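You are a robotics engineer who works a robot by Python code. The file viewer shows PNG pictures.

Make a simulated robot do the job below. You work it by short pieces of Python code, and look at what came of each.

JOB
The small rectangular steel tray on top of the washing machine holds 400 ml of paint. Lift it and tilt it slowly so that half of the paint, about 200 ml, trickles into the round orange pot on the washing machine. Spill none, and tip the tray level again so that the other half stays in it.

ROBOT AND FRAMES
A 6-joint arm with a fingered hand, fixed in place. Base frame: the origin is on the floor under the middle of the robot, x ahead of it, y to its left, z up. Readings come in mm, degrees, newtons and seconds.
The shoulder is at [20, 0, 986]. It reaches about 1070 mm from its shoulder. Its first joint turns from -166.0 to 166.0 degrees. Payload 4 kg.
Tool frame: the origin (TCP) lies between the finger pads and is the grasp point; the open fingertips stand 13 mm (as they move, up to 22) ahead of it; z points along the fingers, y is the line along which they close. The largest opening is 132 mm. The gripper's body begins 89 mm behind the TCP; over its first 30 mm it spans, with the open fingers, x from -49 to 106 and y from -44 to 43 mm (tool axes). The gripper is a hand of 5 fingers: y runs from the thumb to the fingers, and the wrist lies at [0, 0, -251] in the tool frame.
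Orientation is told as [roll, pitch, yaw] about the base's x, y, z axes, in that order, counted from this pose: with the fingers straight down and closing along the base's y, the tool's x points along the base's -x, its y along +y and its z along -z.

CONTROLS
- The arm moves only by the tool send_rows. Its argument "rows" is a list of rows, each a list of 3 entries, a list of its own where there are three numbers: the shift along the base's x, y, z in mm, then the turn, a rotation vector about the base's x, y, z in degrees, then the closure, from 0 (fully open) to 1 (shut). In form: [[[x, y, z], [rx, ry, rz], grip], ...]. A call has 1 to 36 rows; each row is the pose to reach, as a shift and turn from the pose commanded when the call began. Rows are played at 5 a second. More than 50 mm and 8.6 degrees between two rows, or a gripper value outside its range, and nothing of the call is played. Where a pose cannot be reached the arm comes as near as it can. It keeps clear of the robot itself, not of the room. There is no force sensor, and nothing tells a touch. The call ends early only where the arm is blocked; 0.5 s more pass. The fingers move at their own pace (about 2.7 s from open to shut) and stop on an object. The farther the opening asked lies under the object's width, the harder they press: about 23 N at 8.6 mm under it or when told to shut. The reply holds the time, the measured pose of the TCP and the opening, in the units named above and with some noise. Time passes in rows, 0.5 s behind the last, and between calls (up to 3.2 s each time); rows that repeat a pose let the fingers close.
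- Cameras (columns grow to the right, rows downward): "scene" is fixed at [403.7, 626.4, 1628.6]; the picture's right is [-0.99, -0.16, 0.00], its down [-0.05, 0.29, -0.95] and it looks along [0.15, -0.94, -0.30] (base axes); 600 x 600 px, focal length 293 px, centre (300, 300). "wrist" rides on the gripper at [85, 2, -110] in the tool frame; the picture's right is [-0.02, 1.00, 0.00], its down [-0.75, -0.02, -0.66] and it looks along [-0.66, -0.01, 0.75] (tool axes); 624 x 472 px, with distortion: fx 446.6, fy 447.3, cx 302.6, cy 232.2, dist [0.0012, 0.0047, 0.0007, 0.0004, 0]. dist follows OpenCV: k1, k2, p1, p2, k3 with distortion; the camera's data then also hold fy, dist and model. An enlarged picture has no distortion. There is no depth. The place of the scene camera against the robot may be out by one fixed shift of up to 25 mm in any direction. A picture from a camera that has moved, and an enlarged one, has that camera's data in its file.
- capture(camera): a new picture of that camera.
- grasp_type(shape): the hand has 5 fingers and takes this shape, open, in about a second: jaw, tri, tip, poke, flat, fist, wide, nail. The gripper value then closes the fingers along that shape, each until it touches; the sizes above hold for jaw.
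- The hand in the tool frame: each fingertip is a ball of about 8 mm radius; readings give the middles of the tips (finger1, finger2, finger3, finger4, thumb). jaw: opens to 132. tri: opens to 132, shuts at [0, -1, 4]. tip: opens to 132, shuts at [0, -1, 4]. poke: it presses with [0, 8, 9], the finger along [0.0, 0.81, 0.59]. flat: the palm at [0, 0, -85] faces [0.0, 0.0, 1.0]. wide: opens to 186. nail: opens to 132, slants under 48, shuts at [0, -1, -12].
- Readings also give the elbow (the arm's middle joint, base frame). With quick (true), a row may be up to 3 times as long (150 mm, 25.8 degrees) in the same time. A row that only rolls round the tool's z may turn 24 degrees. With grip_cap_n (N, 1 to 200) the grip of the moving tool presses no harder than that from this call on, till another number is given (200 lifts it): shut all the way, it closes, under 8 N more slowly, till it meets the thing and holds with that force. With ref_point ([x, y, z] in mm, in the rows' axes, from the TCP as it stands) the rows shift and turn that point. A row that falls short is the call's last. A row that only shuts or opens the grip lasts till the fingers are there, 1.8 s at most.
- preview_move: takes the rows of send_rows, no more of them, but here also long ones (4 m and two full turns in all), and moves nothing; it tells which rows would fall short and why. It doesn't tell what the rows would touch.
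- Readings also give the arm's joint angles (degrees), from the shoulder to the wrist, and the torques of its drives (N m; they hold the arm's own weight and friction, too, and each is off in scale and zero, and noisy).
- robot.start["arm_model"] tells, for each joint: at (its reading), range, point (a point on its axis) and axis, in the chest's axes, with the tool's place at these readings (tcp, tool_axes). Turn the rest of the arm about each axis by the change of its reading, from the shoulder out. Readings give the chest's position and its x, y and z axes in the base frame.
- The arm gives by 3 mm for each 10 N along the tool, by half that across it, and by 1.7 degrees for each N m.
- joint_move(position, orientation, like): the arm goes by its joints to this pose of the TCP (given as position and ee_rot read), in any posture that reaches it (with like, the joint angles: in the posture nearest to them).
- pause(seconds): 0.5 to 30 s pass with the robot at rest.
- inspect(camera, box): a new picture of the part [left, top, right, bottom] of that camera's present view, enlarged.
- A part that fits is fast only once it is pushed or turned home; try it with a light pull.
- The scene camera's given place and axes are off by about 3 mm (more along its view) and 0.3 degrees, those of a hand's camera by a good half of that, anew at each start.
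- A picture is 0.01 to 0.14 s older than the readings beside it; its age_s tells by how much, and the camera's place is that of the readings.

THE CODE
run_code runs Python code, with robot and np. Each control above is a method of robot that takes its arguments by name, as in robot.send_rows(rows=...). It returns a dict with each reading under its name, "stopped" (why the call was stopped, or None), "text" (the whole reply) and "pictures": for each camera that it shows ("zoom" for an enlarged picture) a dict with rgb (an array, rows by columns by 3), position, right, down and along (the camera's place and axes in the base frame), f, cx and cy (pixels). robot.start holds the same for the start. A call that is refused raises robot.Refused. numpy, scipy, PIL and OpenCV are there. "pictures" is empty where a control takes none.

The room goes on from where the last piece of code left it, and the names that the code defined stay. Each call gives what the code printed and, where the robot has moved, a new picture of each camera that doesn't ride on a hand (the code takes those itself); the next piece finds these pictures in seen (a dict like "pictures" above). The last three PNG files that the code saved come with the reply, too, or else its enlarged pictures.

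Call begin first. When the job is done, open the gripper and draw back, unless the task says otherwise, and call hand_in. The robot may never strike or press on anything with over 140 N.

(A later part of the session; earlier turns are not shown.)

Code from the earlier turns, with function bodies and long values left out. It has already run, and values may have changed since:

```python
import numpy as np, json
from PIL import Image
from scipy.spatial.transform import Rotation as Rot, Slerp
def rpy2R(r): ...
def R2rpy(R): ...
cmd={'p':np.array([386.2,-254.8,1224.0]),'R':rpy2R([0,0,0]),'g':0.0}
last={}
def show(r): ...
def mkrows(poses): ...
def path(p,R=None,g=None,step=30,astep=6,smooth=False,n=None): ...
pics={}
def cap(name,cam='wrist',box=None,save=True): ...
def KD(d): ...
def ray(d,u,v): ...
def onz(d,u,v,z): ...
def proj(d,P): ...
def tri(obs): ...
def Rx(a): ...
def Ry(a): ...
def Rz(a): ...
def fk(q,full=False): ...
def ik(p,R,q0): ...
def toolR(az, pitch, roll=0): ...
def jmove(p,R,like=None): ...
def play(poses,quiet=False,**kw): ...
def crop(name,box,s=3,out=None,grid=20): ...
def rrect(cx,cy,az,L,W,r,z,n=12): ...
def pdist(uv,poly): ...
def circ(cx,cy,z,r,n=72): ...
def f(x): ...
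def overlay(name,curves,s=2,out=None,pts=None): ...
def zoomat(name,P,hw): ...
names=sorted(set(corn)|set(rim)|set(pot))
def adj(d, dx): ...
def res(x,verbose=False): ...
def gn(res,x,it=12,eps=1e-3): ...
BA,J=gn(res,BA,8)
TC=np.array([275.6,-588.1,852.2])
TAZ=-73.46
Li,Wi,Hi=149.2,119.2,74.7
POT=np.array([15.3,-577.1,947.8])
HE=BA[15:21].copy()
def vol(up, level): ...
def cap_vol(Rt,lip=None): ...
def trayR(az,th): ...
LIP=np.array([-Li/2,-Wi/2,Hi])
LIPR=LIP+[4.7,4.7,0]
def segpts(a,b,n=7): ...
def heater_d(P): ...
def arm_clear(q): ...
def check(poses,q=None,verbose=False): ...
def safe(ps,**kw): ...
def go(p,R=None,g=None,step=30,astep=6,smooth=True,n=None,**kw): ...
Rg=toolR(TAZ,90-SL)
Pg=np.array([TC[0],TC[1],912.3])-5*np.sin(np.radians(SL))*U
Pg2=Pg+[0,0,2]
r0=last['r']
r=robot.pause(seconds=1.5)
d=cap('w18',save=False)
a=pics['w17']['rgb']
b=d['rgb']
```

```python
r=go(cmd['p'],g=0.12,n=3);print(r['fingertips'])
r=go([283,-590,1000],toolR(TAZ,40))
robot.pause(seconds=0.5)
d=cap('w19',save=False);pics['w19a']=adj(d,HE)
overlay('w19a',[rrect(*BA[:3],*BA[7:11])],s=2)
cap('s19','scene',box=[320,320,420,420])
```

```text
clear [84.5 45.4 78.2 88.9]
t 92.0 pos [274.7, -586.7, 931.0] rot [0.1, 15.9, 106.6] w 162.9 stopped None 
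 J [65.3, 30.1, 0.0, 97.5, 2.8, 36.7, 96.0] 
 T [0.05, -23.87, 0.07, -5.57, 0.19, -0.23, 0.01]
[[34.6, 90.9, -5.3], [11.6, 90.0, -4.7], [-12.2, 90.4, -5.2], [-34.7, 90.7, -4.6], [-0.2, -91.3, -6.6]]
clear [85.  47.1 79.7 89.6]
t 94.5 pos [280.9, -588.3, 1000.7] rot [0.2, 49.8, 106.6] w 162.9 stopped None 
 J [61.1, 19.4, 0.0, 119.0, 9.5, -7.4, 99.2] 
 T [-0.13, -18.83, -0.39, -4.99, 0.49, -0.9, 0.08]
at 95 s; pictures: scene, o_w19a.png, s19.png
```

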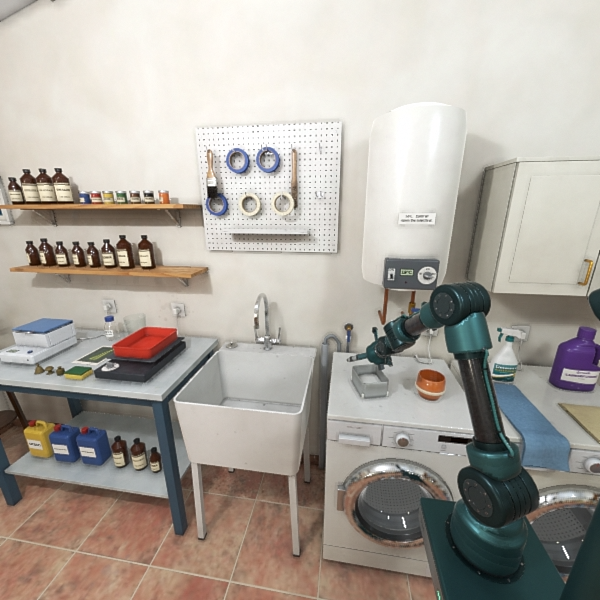

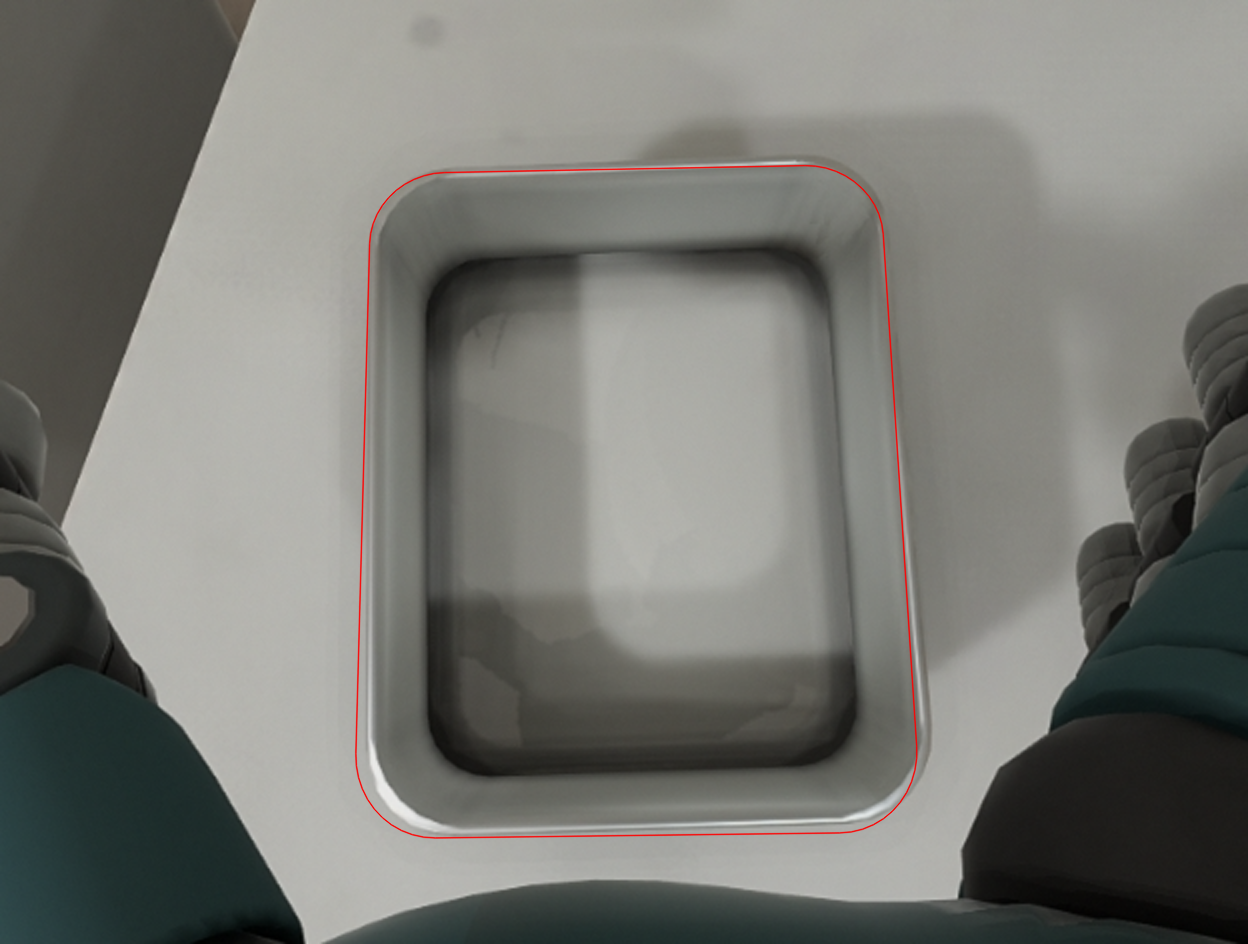

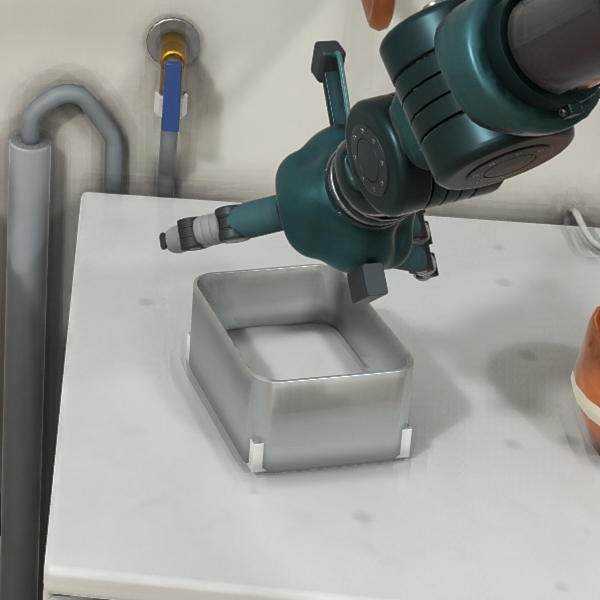

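```python
pts=np.array([(378,300),(370,500),(367,740),(889,300),(905,520),(925,730),(500,168),(750,162),(480,831),(800,825)])/2-0.25
x,J=gn(lambda x:pdist(pts,proj(pics['w19a'],rrect(*x,*BA[7:11]))),BA[:3]);print(x)
TC0=TC.copy();TAZ0=TAZ
TC=np.array([x[0],x[1],852.2]);TAZ=x[2];U=Rz(TAZ)[:,0]
SL=0
Rg=toolR(TAZ,90-SL);Pg=np.array([TC[0],TC[1],915.5])-5*np.sin(np.radians(SL))*U
r=go(Pg+[0,0,35],toolR(TAZ,80),g=0.12)
r=go(Pg,Rg,step=10)
r=robot.pause(seconds=1);show(r)
d=cap('w20',save=False);pics['w20a']=adj(d,HE)
overlay('w20a',[rrect(TC[0],TC[1],TAZ,*BA[7:11])],s=1)
cap('s20','scene',box=[320,320,420,420])
```

```text
[ 274.4 -589.7  -73. ]
clear [52.1 16.2 48.5 77. ]
t 97.5 pos [274.7, -589.5, 950.6] rot [0.0, 10.2, 106.9] w 162.9 stopped None 
 J [65.9, 31.6, 0.0, 90.1, 1.7, 48.1, 95.6] 
 T [0.41, -24.8, -0.52, -5.6, 0.19, -0.15, 0.07]
clear [53.3 14.2 47.9 76.4]
t 99.1 pos [273.7, -588.9, 915.2] rot [0.1, -0.1, 106.9] w 162.9 stopped None 
 J [66.8, 38.6, 0.0, 82.3, -0.1, 59.2, 96.3] 
 T [0.24, -27.19, -0.84, -6.11, 0.06, 0.19, 0.19]
t 100.1 pos [273.8, -588.9, 915.3] rot [0.1, -0.1, 106.9] w 162.9 stopped None 
 J [66.8, 38.6, 0.0, 82.3, -0.1, 59.2, 96.4] 
 T [0.21, -26.97, -0.7, -5.48, 0.1, 0.11, 0.1]
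at 100 s; pictures: scene, o_w20a.png, s20.png
```

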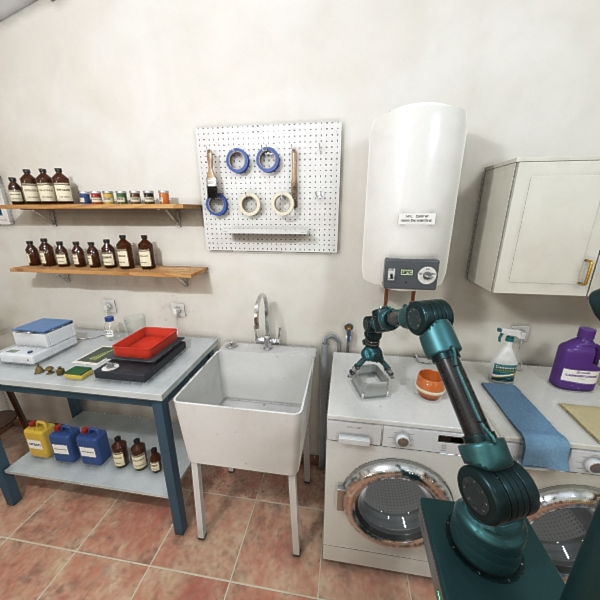

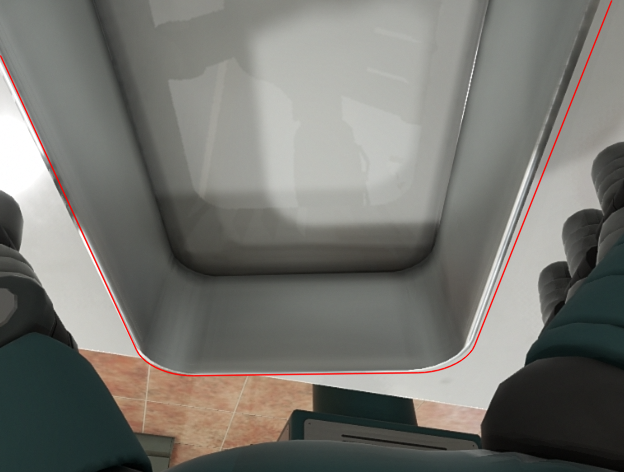

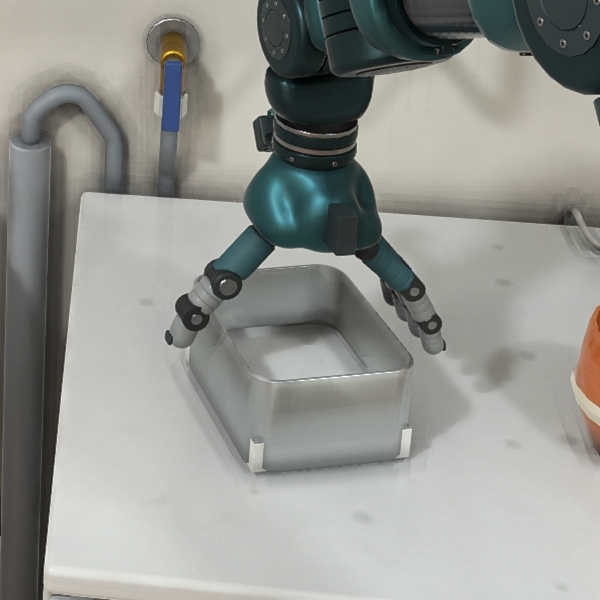

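```python
def avgT(n=4):
    rs=[robot.pause(seconds=0.5) for _ in range(n)];last['r']=rs[-1]
    return [np.round(np.mean([r[k] for r in rs],0),2).tolist() for k in('joint torques','position','ee_rot')]+[rs[-1]['grip_width'],np.round(np.mean([r['fingertips'] for r in rs],0)[:,1],1).tolist()]
print(avgT())
r=go(Pg,Rg,g=1.0,n=1);print(r['text'])
print(avgT())
cap('w21',save=False)
for dz in (2,4,6):
    r=play(path(Pg+[0,0,dz],Rg,n=2),quiet=True);print(dz,avgT(3))
d=cap('w22',save=False)
def cmp(a,b,out='cmp.png'):
    a=pics[a]['rgb'];b=pics[b]['rgb'];Image.fromarray(np.hstack([b,np.dstack([a[...,1],b[...,1],b[...,1]])])).save(out)
cmp('w21','w22')
cap('s22','scene',box=[320,320,420,420],save=False);cmp('s20','s22','cmp2.png')
```

```text
[[0.2, -27.02, -0.44, -5.62, 0.11, 0.12, 0.09], [273.7, -588.9, 915.3], [0.1, -0.1, 106.9], 162.9, [90.9, 90.0, 90.4, 90.7, -91.3]]
clear [77.  24.6 54.  83.5]
t 104.3 pos [273.6, -588.9, 915.1] rot [0.0, -0.1, 106.9] w 124.9 stopped None 
 J [66.8, 38.6, 0.0, 82.4, -0.2, 59.2, 96.4] 
 T [-0.24, -27.04, -0.23, -5.49, -0.16, -0.06, 0.04]
time: 104.3
position: [273.6, -588.9, 915.1]
ee_rot: [0.0, -0.1, 106.9]
grip_width: 124.9
shape: wide
fingertips: [[34.4, 67.8, 5.3], [12.1, 68.9, 4.8], [-12.3, 67.9, 4.8], [-34.4, 69.7, 4.6], [0.3, -78.6, 1.7]]
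joint angles: [66.8, 38.6, 0.0, 82.4, -0.2, 59.2, 96.4]
joint torques: [-0.24, -27.04, -0.23, -5.49, -0.16, -0.06, 0.04]
elbow: [143.7, -290.6, 1314.5]
joints allow a turn about the tool's z of: [70.0, -260.0]
chest position: [0.6, 0.0, 986.3]
chest axes: [[1.0, 0.0, 0.0], [0.0, 1.0, 0.0], [0.0, 0.0, 1.0]]
[[1.08, -26.16, -0.46, -5.17, 0.45, 0.16, 0.1], [273.85, -590.1, 915.92], [-0.27, -0.1, 107.05], 123.3, [66.9, 68.1, 67.9, 68.4, -73.0]]
2 [[-0.42, -29.49, -0.41, -6.66, 0.15, 0.06, 0.06], [273.0, -590.1, 917.3], [-0.3, -0.1, 107.0], 123.4, [66.9, 67.0, 67.3, 68.0, -72.2]]
4 [[-0.09, -30.76, -0.44, -7.18, 0.19, 0.09, 0.13], [275.5, -589.9, 918.17], [-0.1, -0.2, 107.0], 123.8, [66.0, 67.0, 67.3, 66.5, -74.0]]
6 [[0.09, -31.18, -0.45, -7.17, 0.11, 0.12, 0.11], [275.4, -589.8, 920.37], [0.0, -0.2, 107.0], 124.5, [66.0, 65.4, 67.3, 66.5, -74.0]]
at 113 s; pictures: scene, cmp.png, cmp2.png
```

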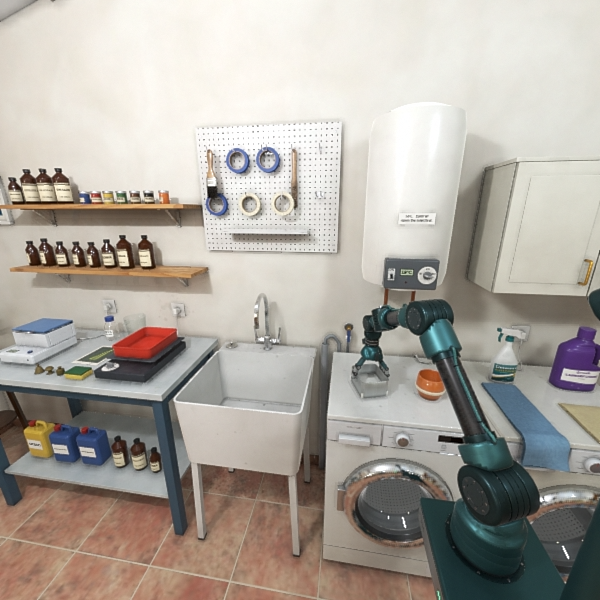

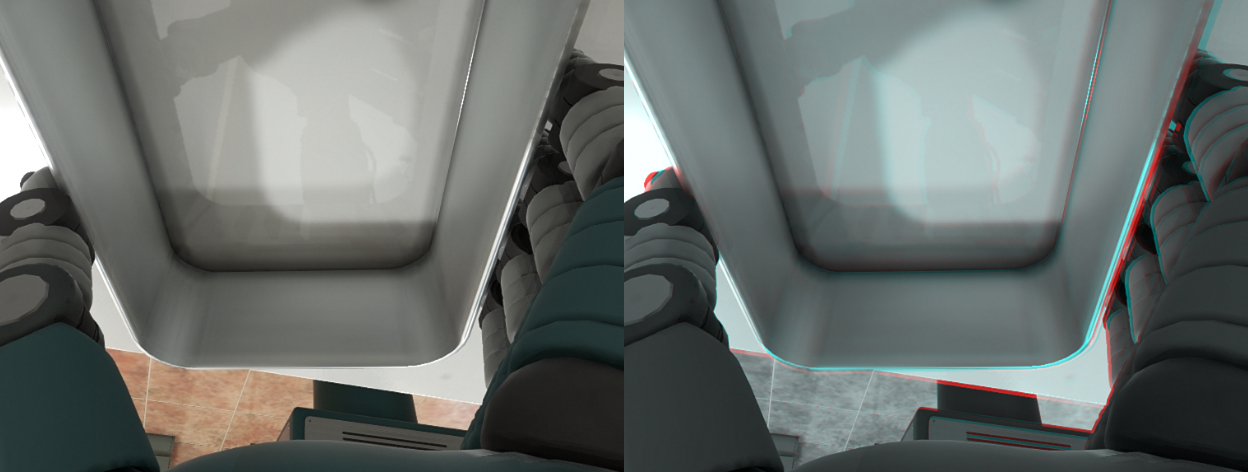

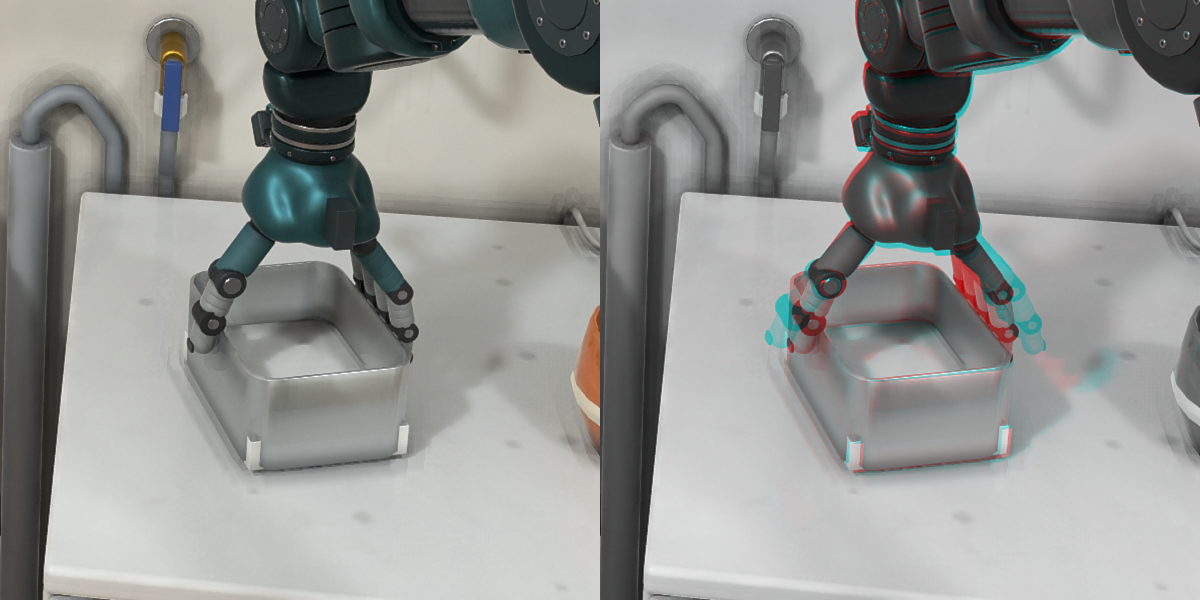

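```python
r=play(path(Pg+[0,0,12],Rg,n=5),quiet=True);print(avgT(2))
cap('w23',save=False)
robot.pause(seconds=15);print(avgT(2))
cap('w24',save=False)
cmp('w22','w23','cmp.png');cmp('w23','w24','cmp2.png')
cap('s24','scene',box=[320,320,420,420])
```

```text
[[0.16, -30.86, -0.7, -7.26, 0.15, 0.1, 0.08], [275.2, -590.7, 928.9], [0.0, -0.2, 107.0], 125.1, [66.0, 65.4, 66.5, 66.5, -74.8]]
[[0.24, -30.86, -0.38, -7.07, 0.11, 0.11, 0.09], [275.2, -590.8, 928.9], [0.0, -0.2, 107.0], 124.2, [65.0, 65.1, 64.7, 65.8, -75.7]]
at 132 s; pictures: scene, cmp.png, cmp2.png, s24.png
```

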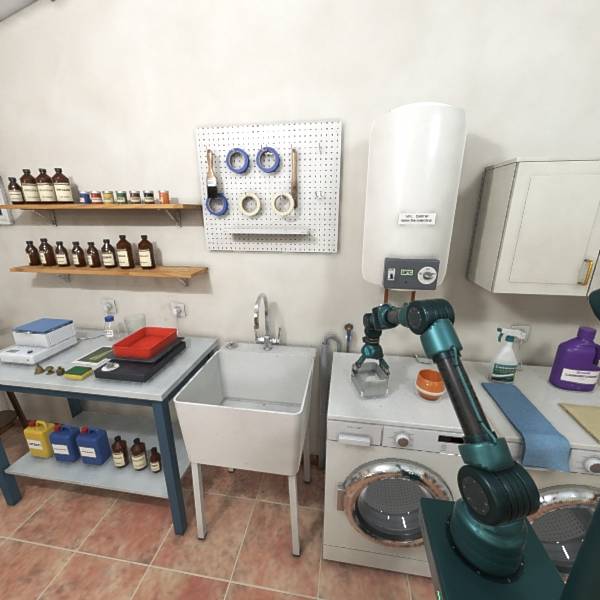

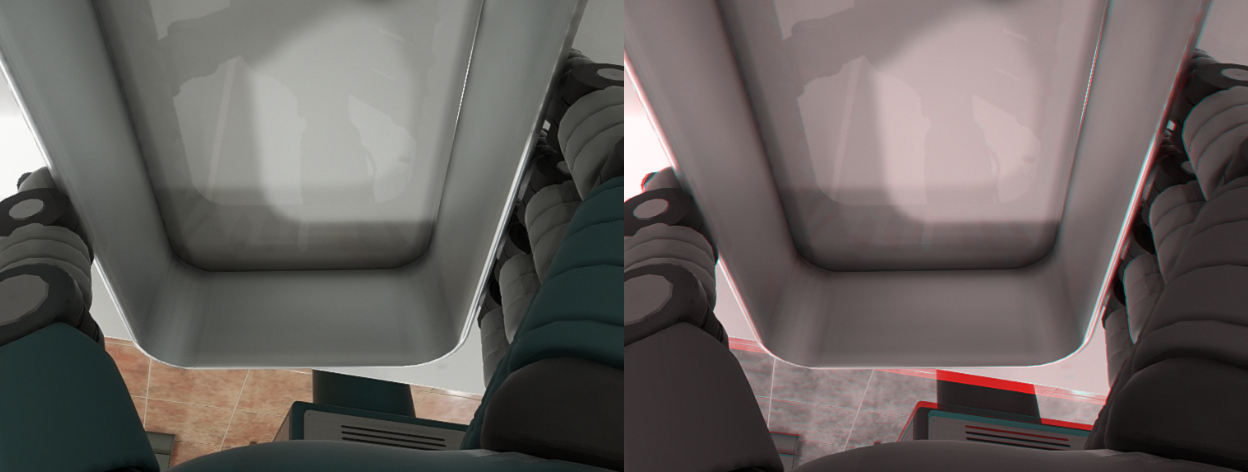

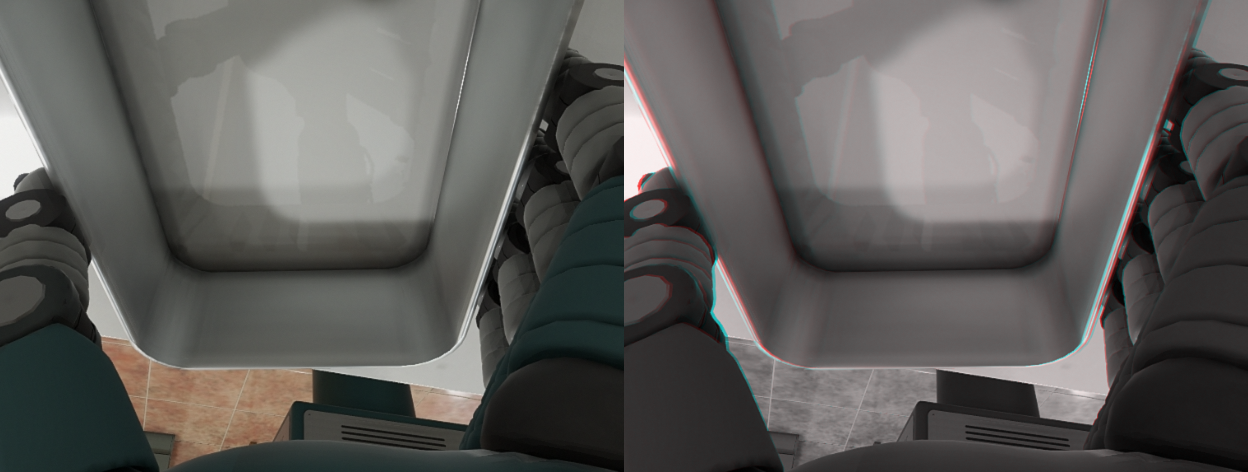

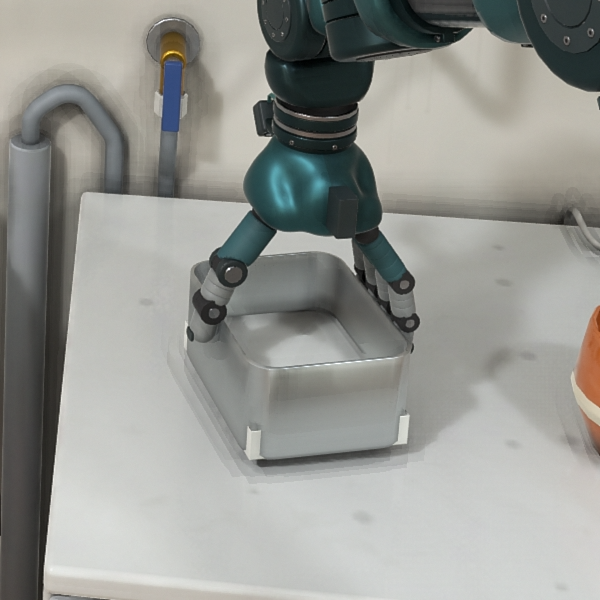

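```python
SC=BA[21+6*names.index('z1'):27+6*names.index('z1')]
A=lambda k: adj(pics[k],SC if pics[k]['position'][1]>500 else HE)
print('box front lower-left',tri([(A('w11'),440,364),(A('z11'),176,392)]))
print('box rear lower-left',tri([(A('w11'),427,323),(A('z11'),170,378)]))
print('pipe elbow',tri([(A('w11'),198,280),(A('z1'),255,72)]))
print('pipe elbow2',tri([(A('w11'),204,372),(A('z1'),357,78)]))
print('valve',tri([(A('w11'),274,392),(A('z11'),290,480)]))
print('pipe top',tri([(A('w11'),371,294),(A('z11'),187,385)]))
Pb=tri([(A('w11'),440,364),(A('z11'),176,392)])[0]
print('box corners', [ (lambda o,r:o+r*(Pb[1]-o[1])/r[1])(*ray(A('z11'),u,v)) for u,v in [(176,392),(384,398),(398,283),(183,277)]])
def axes_of(q):
    p,R,pts=fk(q,True)
    def axis(i):
        qq=np.array(q,float);qq[i]+=1;_,R2=fk(qq);v=Rot.from_matrix(R2@R.T).as_rotvec();return v/np.linalg.norm(v)
    return p,R,pts,axis(4),axis(5)
def ring(c,a,r,n=20):
    e=np.cross(a,[0.3,0.5,0.8]);e/=np.linalg.norm(e);f=np.cross(a,e);t=np.linspace(0,2*np.pi,n,endpoint=False)
    return c+r*(np.cos(t)[:,None]*e+np.sin(t)[:,None]*f)
def wrist_rings(q):
    p,R,pts,a5,a6=axes_of(q)
    return [ring(pts[5]+s*42*a6,a6,42) for s in(-1,1)]+[ring(pts[4]+s*56*a5,a5,45) for s in(-1,1)]+[ring(p+R@[90,2,-112],R[:,1],22)]
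cap('s25','scene',box=[335,255,435,355],save=False);pics['s25a']=A('s25')
overlay('s25a',wrist_rings(last['r']['joint angles']),s=1)
pics['h1a']=A('h1');overlay('h1a',wrist_rings([22.8, 14.1, 0.0, 79.6, 50.4, 67.7, 98.2]),s=1)
```

```text
box front lower-left (array([ 246.2, -565.4, 1332. ]), [array([ 3. , -3.2]), array([2. , 2.1])])
box rear lower-left (array([ 246.4, -621.7, 1333.1]), [array([ 1.9, -2.2]), array([1.6, 1.5])])
pipe elbow (array([ 206.3, -777. , 1099.7]), [array([ 1.8, -0.4]), array([0.2, 1.7])])
pipe elbow2 (array([  87.8, -768.8, 1102.9]), [array([ 1.2, -0.3]), array([0.1, 1.2])])
valve (array([  89.9, -733.6, 1192.4]), [array([-1.3,  0.6]), array([-0.4, -1.3])])
pipe top (array([ 213. , -743.3, 1297.4]), [array([-0.1,  0.1]), array([-0.1, -0.1])])
box corners [array([ 248.3, -565.4, 1334. ]), array([  50. , -565.4, 1335.8]), array([  52. , -565.4, 1449.4]), array([ 251.1, -565.4, 1450.4])]
at 132 s; pictures: o_s25a.png, o_h1a.png
```

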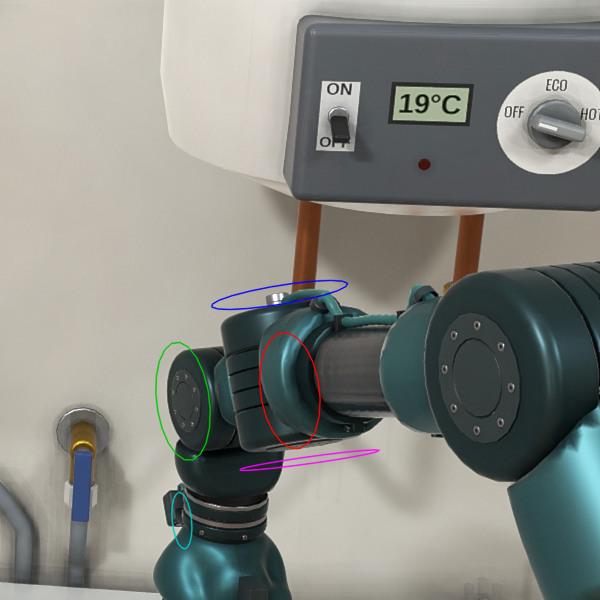

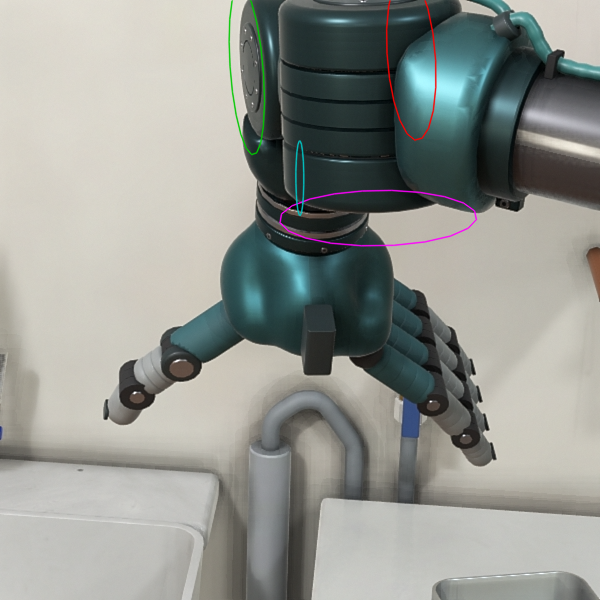

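```python
def heater_d(P):
    P=np.atleast_2d(P)
    lo=np.array([48,-625,1326]);hi=np.array([252,-556,1452])
    d1=np.linalg.norm(np.maximum(0,np.maximum(lo-P,P-hi)),axis=1)
    rr=np.linalg.norm(P[:,:2]-[150,-790],axis=1)-205;d2=np.hypot(np.maximum(rr,0),np.maximum(1300-P[:,2],0))
    d3=np.linalg.norm(P-[92,-545,1385],axis=1)-22
    ds=[d1,d2,d3]
    for a,b,rad in [((207,-760,1095),(213,-740,1300),12),((88,-760,1095),(92,-740,1300),12),((90,-740,1165),(90,-740,1220),20),((90,-722,1190),(-10,-722,1190),10)]:
        ds.append(np.min(np.linalg.norm(P[:,None]-segpts(a,b,22)[None],axis=2),axis=1)-rad)
    return np.min(ds,axis=0)
def arm_clear(q):
    p,R,pts,a5,a6=axes_of(q)
    c6=heater_d(np.vstack([ring(pts[5]+s*42*a6,a6,40) for s in(-1,0,1)])).min()
    c5=heater_d(np.vstack([ring(pts[4]+s*56*a5,a5,45) for s in(-1,0,1)])).min()
    cf=heater_d(segpts(pts[3],pts[4]+0.1*(pts[3]-pts[4]))).min()-55
    cc=heater_d(p+R@[88,2,-112]).min()-20
    return np.array([c6,c5,cf,cc])
# tray in hand, from the wrist picture
rimh={'w24':[(22,110),(60,187),(100,272),(130,337),(220,367),(300,367),(400,365),(480,285),(520,170),(560,52)]}
def campose_tool(d):
    e=adj(d,HE);return e
Rrel=Rz(TAZ).T@Rg;Prel=np.array([0,-5.0,915.5+2-852.2])
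def trayR(az,th,phi=45):
    dr=np.array([-np.cos(np.radians(phi)),-np.sin(np.radians(phi)),0])
    return Rz(az)@Rot.from_rotvec(np.cross([0,0,1],dr)*np.radians(th)).as_matrix()
from scipy.optimize import brentq
def th_for(V,phi,lip=None): return brentq(lambda t:cap_vol(trayR(0,t,phi),lip)-V,10,70,xtol=.02)
def botdrop(Rt): return -(Rt@(np.array([-77.5,-62.5,-2.2])-LIP))[2]
for phi in (45,35,25):
  t0,t1=th_for(400,phi),th_for(200,phi);print('phi',phi,t0,t1,th_for(400,phi,LIPR),th_for(200,phi,LIPR))
  for az in (-45,-55,-65,-75,-90):
    o=[]
    for th in (t0-2,t1+4):
        Rt=trayR(az,th,phi);lip=POT+[0,0,7+botdrop(Rt)];og=lip-Rt@LIP
        q,e=ik(og+Rt@Prel,Rt@Rrel,[85,20,0,100,0,30,90]);o+=[q[4:6],round(e,1),arm_clear(q)]
    print('  ',az,*o)
```

```text
phi 45 29.870949284320055 39.80878387562171 32.05434106586517 43.23256212926915
   -45 [-65.9  59.8] 0.0 [18.2 81.  82.4 38.2] [-84.   48.5] 2.2 [ 75.8 135.1 144.2  38.5]
   -55 [-57.1  56.2] 0.0 [22.6 86.6 81.  23.4] [-73.1  44.3] 0.0 [ 86.3 146.7 155.2  31.7]
   -65 [-49.3  52.6] 0.0 [24.  81.6 79.8 12.4] [-63.3  39.2] 0.0 [ 91.2 154.4 153.1  28.6]
   -75 [-42.1  49.2] 0.0 [24.9 76.2 78.7  4.4] [-54.6  33.9] 0.0 [ 92.  151.2 150.2  28.2]
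   -90 [-31.8  44.6] 0.0 [24.  66.4 76.7 -1. ] [-42.3  26.2] 0.0 [ 85.4 136.  145.5  32.6]
phi 35 29.882546397451833 40.54458725933663 32.07089858650258 44.07654766092215
   -45 [-54.8  55.1] 0.0 [19.4 83.6 83.1 49.6] [-71.9  43.2] 0.0 [ 97.  155.8 159.4  58.4]
   -55 [-47.5  51.4] 0.0 [18.5 77.7 81.3 34.8] [-62.6  37.8] 0.0 [ 93.4 159.  156.   53.2]
   -65 [-40.7  48. ] 0.0 [16.9 70.3 79.4 23.3] [-54.1  32.3] 0.0 [ 89.6 149.6 152.7  49.9]
   -75 [-34.  45.] 0.0 [14.4 63.2 77.2 14.5] [-45.9  26.9] 0.0 [ 85.  138.7 149.   48.6]
   -90 [-23.9  41.2] 0.0 [10.6 52.7 73.5  7.2] [-33.4  19.7] 0.0 [ 77.7 122.1 142.8  50.3]
phi 25 30.854719915314654 42.82670403524896 33.1589602797433 46.63794038010956
   -45 [-47.   49.4] 0.0 [20.1 81.7 91.  62.1] [-63.2  35.2] 0.0 [104.5 169.3 169.1  75.9]
   -55 [-40.2  45.8] 0.0 [16.  73.8 88.2 47.4] [-54.9  29.2] 0.0 [100.2 158.3 165.1  75.9]
   -65 [-33.5  42.7] 0.0 [12.2 66.2 85.1 35.4] [-46.7  23.3] 0.0 [ 95.5 146.4 160.6  73.3]
   -75 [-26.8  40. ] 0.0 [10.6 57.4 81.6 25.8] [-38.3  17.9] 0.0 [ 90.9 134.6 155.5  70.8]
   -90 [-16.5  37.1] 0.0 [11.8 46.  75.8 16.6] [-24.4  11.5] 0.0 [ 86.5 116.4 147.1  69.7]
at 132 s; pictures: none, as the robot has not moved
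```

```python
PHI=38;AZP=-55
def hand_from_lip(lip,Rt):
    og=np.array(lip,float)-Rt@LIP;return og+Rt@Prel,Rt@Rrel
def tray_of(p,R):
    Rt=R@Rrel.T;return np.array(p)-Rt@Prel,Rt
def pourpose(th,off=(0,0,0),az=None):
    Rt=trayR(AZP if az is None else az,th,PHI);return hand_from_lip(POT+[0,0,7+botdrop(Rt)]+np.array(off),Rt)
def tray_pts(p,R):
    og,Rt=tray_of(p,R);P=[]
    for zz in(-2.2,20,45,75):
        c=np.array([[77.5,62.5,zz],[-77.5,62.5,zz],[-77.5,-62.5,zz],[77.5,-62.5,zz]])
        for i in range(4):P.append(np.linspace(c[i],c[(i+1)%4],30))
    return np.vstack(P)@Rt.T+og
def tray_clear(ps):
    dz=1e9;dp=1e9;dh=1e9;cv=1e9
    for p,R,g in ps:
        P=tray_pts(p,R);dz=min(dz,P[:,2].min()-850)
        rr=np.linalg.norm(P[:,:2]-POT[:2],axis=1);dp=min(dp,np.hypot(np.maximum(rr-66,0),np.maximum(P[:,2]-949,0)).min())
        dh=min(dh,heater_d(P).min());cv=min(cv,cap_vol(tray_of(p,R)[1]))
    return dict(washer=round(dz),pot=round(dp,1),heater=round(dh),holds=round(cv))
ps=path([262,-505,965],trayR(-66,6,PHI)@Rrel,step=10,astep=1.5,smooth=True);print(tray_clear(ps));safe(ps)
ps=path([205,-520,1055],trayR(AZP,20,PHI)@Rrel,step=10,astep=1.5,smooth=True);print(tray_clear(ps));safe(ps)
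print(avgT(2))
cap('w26',save=False);cmp('w24','w26')
cap('s26','scene',box=[335,290,455,410])
```

```text
{'washer': 10, 'pot': np.float64(120.8), 'heater': 168, 'holds': 1150}
clear [ 71.1  42.1  56.5 105.2]
t 135.1 pos [263.2, -504.9, 965.4] rot [-3.5, 4.6, 113.8] w 124.8 stopped None 
 J [66.8, 24.1, 0.0, 100.3, -5.5, 50.9, 93.9] 
 T [-0.54, -24.94, -0.08, -6.98, -0.06, -0.13, 0.19]
{'washer': 38, 'pot': np.float64(83.2), 'heater': 135, 'holds': 710}
clear [19.4 34.3 70.6 97.2]
t 139.1 pos [203.4, -521.1, 1054.0] rot [-12.6, 15.7, 123.2] w 124.8 stopped None 
 J [83.1, 17.5, 0.0, 98.6, -30.1, 51.4, 87.6] 
 T [-0.01, -22.47, -0.54, -7.61, -0.67, -0.69, 0.1]
[[0.07, -21.82, -0.62, -7.57, -0.64, -0.58, 0.09], [203.6, -521.1, 1053.9], [-12.6, 15.7, 123.2], 124.8, [65.0, 65.1, 65.6, 65.8, -75.7]]
at 141 s; pictures: scene, cmp.png, s26.png
```

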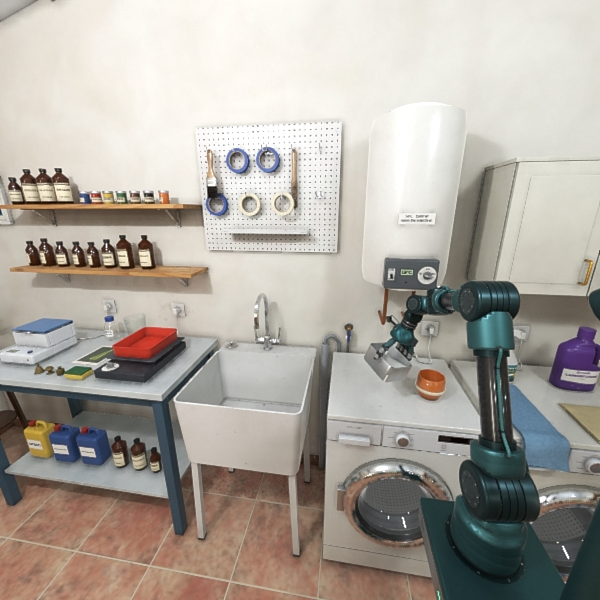

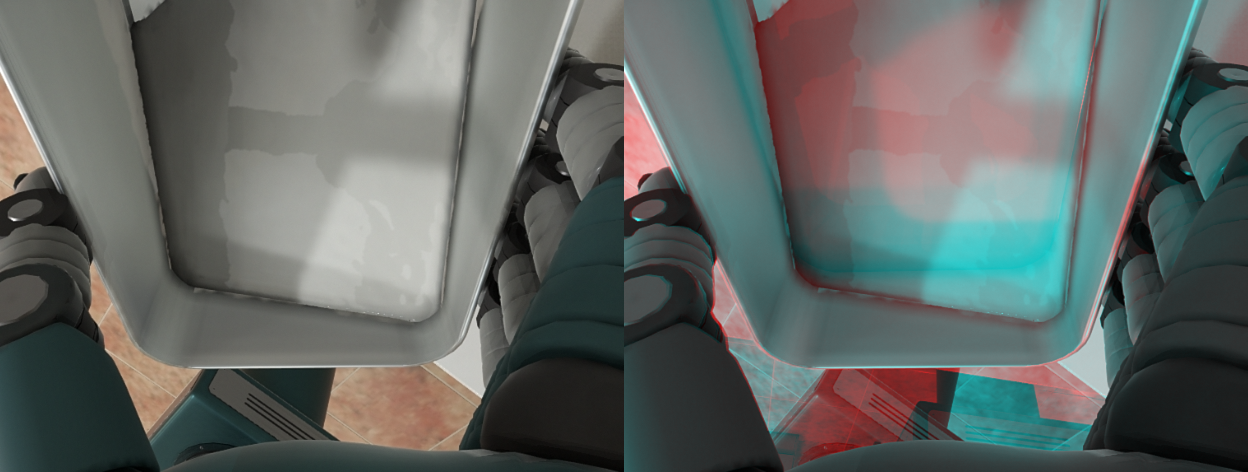

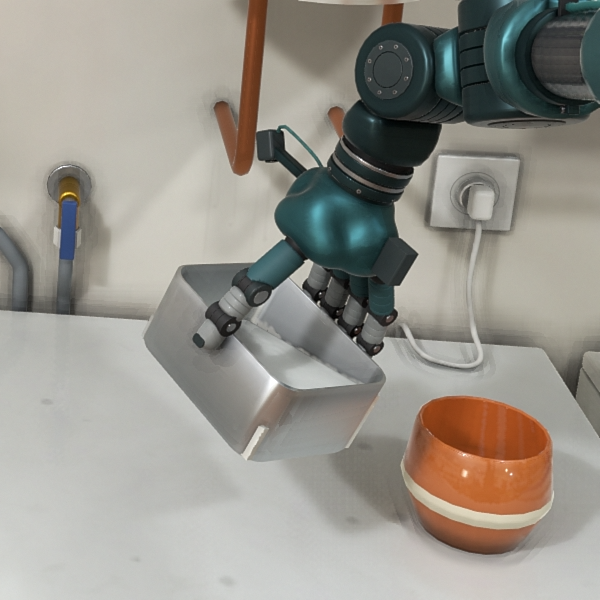

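```python
CAMT=None
def tool_from_cam(d):
    # pose of the tool implied by the picture's own camera pose
    M=np.array([d['right'],d['down'],d['along']]).T
    R=M@CM.T;return np.array(d['position'])-R@CP,R
r=robot.capture(camera='wrist');d=r['pictures']['wrist']
Pm,Rm=np.array(last['r']['position']),rpy2R(last['r']['ee_rot'])
CM=Rm.T@np.array([d['right'],d['down'],d['along']]).T;CP=Rm.T@(d['position']-Pm);print(np.round(CM,3).tolist(),CP)
def level_for(V,Rt): 
    up=Rt[2];return brentq(lambda l:vol(up,l)-V,-150,150,xtol=.01)
def waterline(og,Rt,V=None,level=None):
    up=Rt[2];level=level_for(V,Rt) if level is None else level
    out=rrect(0,0,0,Li+.6,Wi+.6,16,0,8);out=np.vstack([np.linspace(a,b,12,endpoint=False) for a,b in zip(out,np.roll(out,-1,0))])
    out[:,2]=(level-out[:,:2]@up[:2])/up[2];out=out[out[:,2]>=0]
    return out@Rt.T+og
def rimpts(og,Rt): return rrect(0,0,0,*BA[7:10],Hi,8)@Rt.T+og
def dens(P,n=6): return np.vstack([np.linspace(a,b,n,endpoint=False) for a,b in zip(P,np.roll(P,-1,0))])
pics['w26a']=A('w26');og,Rt=tray_of(*tool_from_cam(pics['w26']))
overlay('w26a',[dens(rimpts(og,Rt)),waterline(og,Rt,400)],s=2)
pics['s26a']=A('s26')
overlay('s26a',[rimpts(og,Rt),waterline(og,Rt,400),rrect(0,0,0,Li,Wi,.1,0,2)@Rt.T+og,circ(*POT,51.5)],s=2)
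```

```text
[[-0.02, -0.752, -0.659], [1.0, -0.015, -0.014], [0.0, -0.659, 0.752]] [  83.9   -0.  -108.7]
at 142 s; pictures: o_w26a.png, o_s26a.png
```

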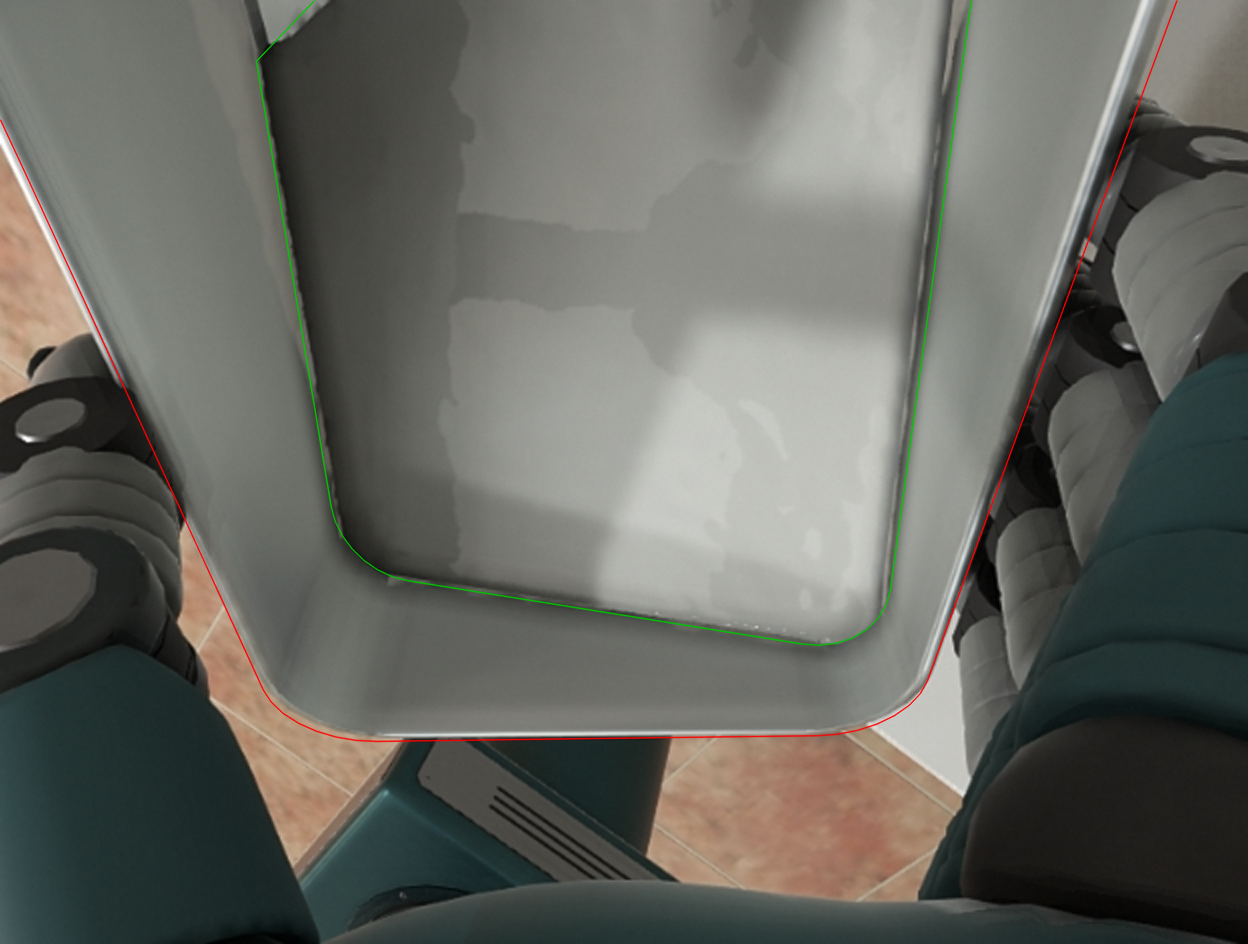

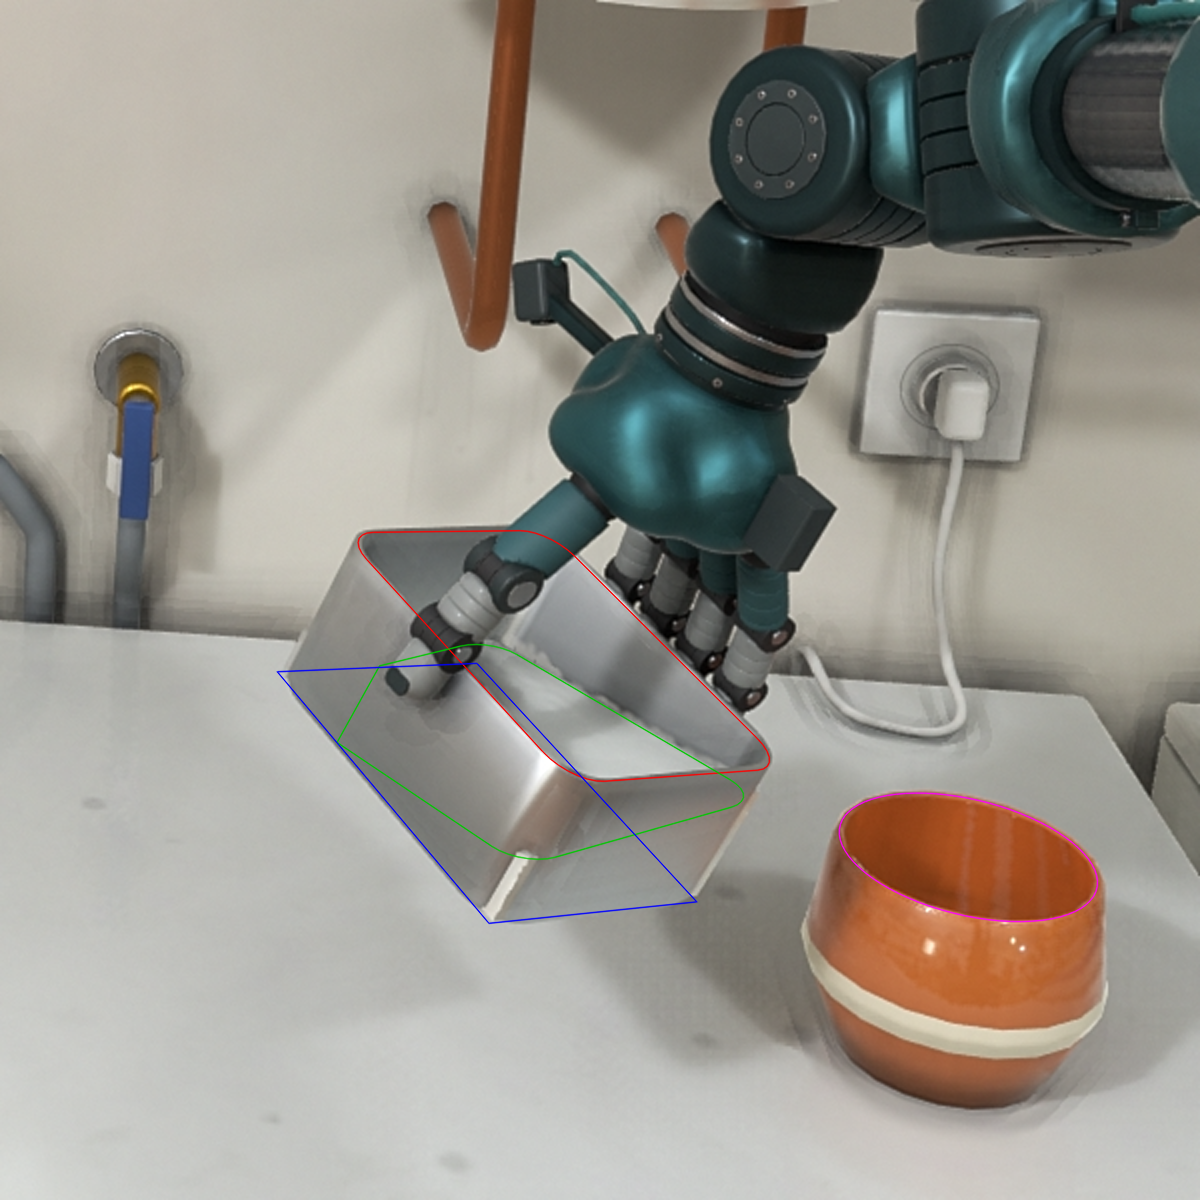

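```python
p1,R1=pourpose(25,(20,70,4));ps=path(p1,R1,step=10,astep=1,smooth=True);print(tray_clear(ps),check(ps));safe(ps)
p1,R1=pourpose(26.5,(0,0,1));ps=path(p1,R1,step=8,astep=1,smooth=True);print(tray_clear(ps),check(ps));safe(ps)
print(avgT(2))
def look(n,V=None,box=[375,325,465,415]):
    cap('w%d'%n,save=False);cap('s%d'%n,'scene',box=box,save=False)
    pics['wa']=A('w%d'%n);pics['sa']=A('s%d'%n);og,Rt=tray_of(*tool_from_cam(pics['w%d'%n]))
    print('tilt',round(np.degrees(np.arccos(Rt[2,2])),2),'holds',round(cap_vol(Rt)),round(cap_vol(Rt,LIPR)),'lip',og+Rt@LIP)
    cur=[dens(rimpts(og,Rt))]+([waterline(og,Rt,V)] if V else [])
    overlay('wa',cur,s=2,out='ow.png');Image.fromarray(pics['s%d'%n]['rgb']).save('os.png')
    return og,Rt
look(27,400)
cap('s27h','scene',box=[370,240,470,340])
```

```text
{'washer': 109, 'pot': np.float64(15.0), 'heater': 120, 'holds': 541} (np.float64(9.780754002781694e-10), np.float64(42.912537476853956), array([ 96.7,  18.5,   0. ,  98.3, -41.1,  50.8,  83.4]), array([18.6, 34.3, 70.7, 89. ]))
clear [18.6 34.3 70.7 89. ]
t 145.0 pos [119.6, -536.2, 1059.1] rot [-16.2, 19.4, 122.2] w 124.8 stopped None 
 J [96.7, 18.9, 0.0, 97.9, -41.4, 50.9, 83.8] 
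 T [-0.15, -22.91, -0.13, -7.35, -0.96, -0.72, 0.17]
{'washer': 106, 'pot': np.float64(6.8), 'heater': 50, 'holds': 494} (np.float64(1.1033094100082381e-09), np.float64(35.184619050603565), array([ 99.3,  28.1,   0. ,  83.7, -48.8,  54. ,  89.3]), array([ 5.5, 68.9, 74.7, 30.2]))
Traceback (most recent call last):
  File "code35", line 3, in <module>
    p1,R1=pourpose(26.5,(0,0,1));ps=path(p1,R1,step=8,astep=1,smooth=True);print(tray_clear(ps),check(ps));safe(ps)
                                                                                                           ~~~~^^^^
  File "code23", line 12, in safe
    if w>0.5 or mm<1 or cl.min()<8: raise RuntimeError(f'unsafe {w} {mm} {q} {cl}')
                                    ^^^^^^^^^^^^^^^^^^^^^^^^^^^^^^^^^^^^^^^^^^^^^^^
RuntimeError: unsafe 1.1033094100082381e-09 35.184619050603565 [ 99.3  28.1   0.   83.7 -48.8  54.   89.3] [ 5.5 68.9 74.7 30.2]
at 145 s; pictures: scene
```

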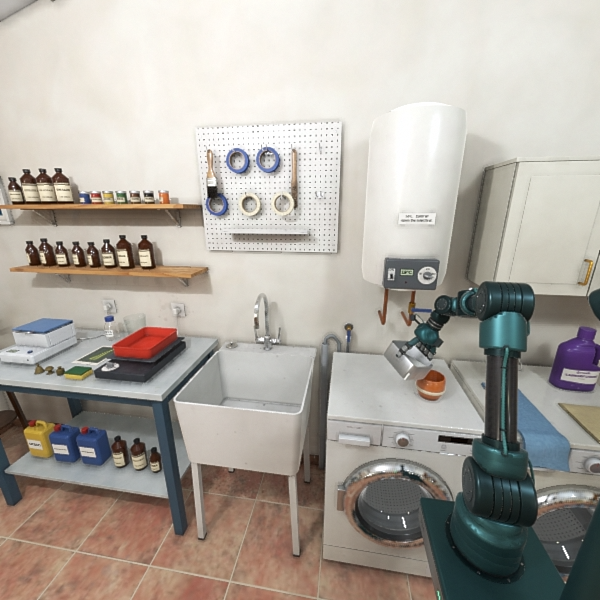

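```python
p1,R1=pourpose(26,(-4,35,1));ps=path(p1,R1,step=6,astep=1,smooth=True);print(tray_clear(ps),check(ps));safe(ps)
p1,R1=pourpose(27.5,(-3,3,0));ps=path(p1,R1,step=5,astep=.5,smooth=True);print(tray_clear(ps),check(ps));safe(ps)
print(avgT(2))
def look(n,V=None,box=[375,325,465,415]):
    cap('w%d'%n,save=False);cap('s%d'%n,'scene',box=box,save=False)
    pics['wa']=A('w%d'%n);pics['sa']=A('s%d'%n);og,Rt=tray_of(*tool_from_cam(pics['w%d'%n]))
    print('tilt',round(np.degrees(np.arccos(Rt[2,2])),2),'holds',round(cap_vol(Rt)),round(cap_vol(Rt,LIPR)),'lip',og+Rt@LIP)
    cur=[dens(rimpts(og,Rt))]+([waterline(og,Rt,V)] if V else [])
    overlay('wa',cur,s=2,out='ow.png');Image.fromarray(pics['s%d'%n]['rgb']).save('os.png')
    return og,Rt
look(27,400)
cap('s27h','scene',box=[370,240,470,340])
```

```text
{'washer': 106, 'pot': np.float64(6.8), 'heater': 85, 'holds': 509} (np.float64(1.2971288867558424e-09), np.float64(38.540442817358766), array([ 99.7,  23.4,   0. ,  91.5, -45.5,  52.4,  84.9]), array([17.8, 77.9, 95.1, 64.8]))
clear [17.8 77.9 95.1 64.8]
t 147.9 pos [92.1, -571.1, 1058.5] rot [-16.8, 20.1, 122.0] w 123.9 stopped None 
 J [99.9, 23.6, 0.0, 91.1, -45.9, 52.6, 85.3] 
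 T [-0.34, -24.26, -0.48, -7.41, -0.98, -0.84, 0.13]
{'washer': 105, 'pot': np.float64(5.8), 'heater': 54, 'holds': 464} (np.float64(1.179831820692564e-09), np.float64(34.2920332014754), array([100.2,  27.8,   0. ,  84.6, -49.7,  53. ,  89. ]), array([17.9, 81.1, 82.9, 34. ]))
clear [17.9 81.1 82.9 34. ]
t 150.8 pos [93.3, -603.1, 1059.0] rot [-17.9, 21.3, 121.6] w 123.9 stopped None 
 J [100.3, 28.0, 0.0, 84.1, -50.3, 53.4, 89.6] 
 T [0.36, -26.86, -0.74, -7.36, -0.97, -0.83, 0.15]
[[0.18, -26.84, -0.3, -7.45, -0.84, -0.9, 0.08], [93.3, -603.1, 1059.0], [-17.9, 21.3, 121.6], 123.9, [65.0, 65.1, 66.8, 65.8, -75.1]]
tilt 27.46 holds 465 519 lip [  10.5 -576.8 1026.2]
at 153 s; pictures: scene, ow.png, os.png, s27h.png
```

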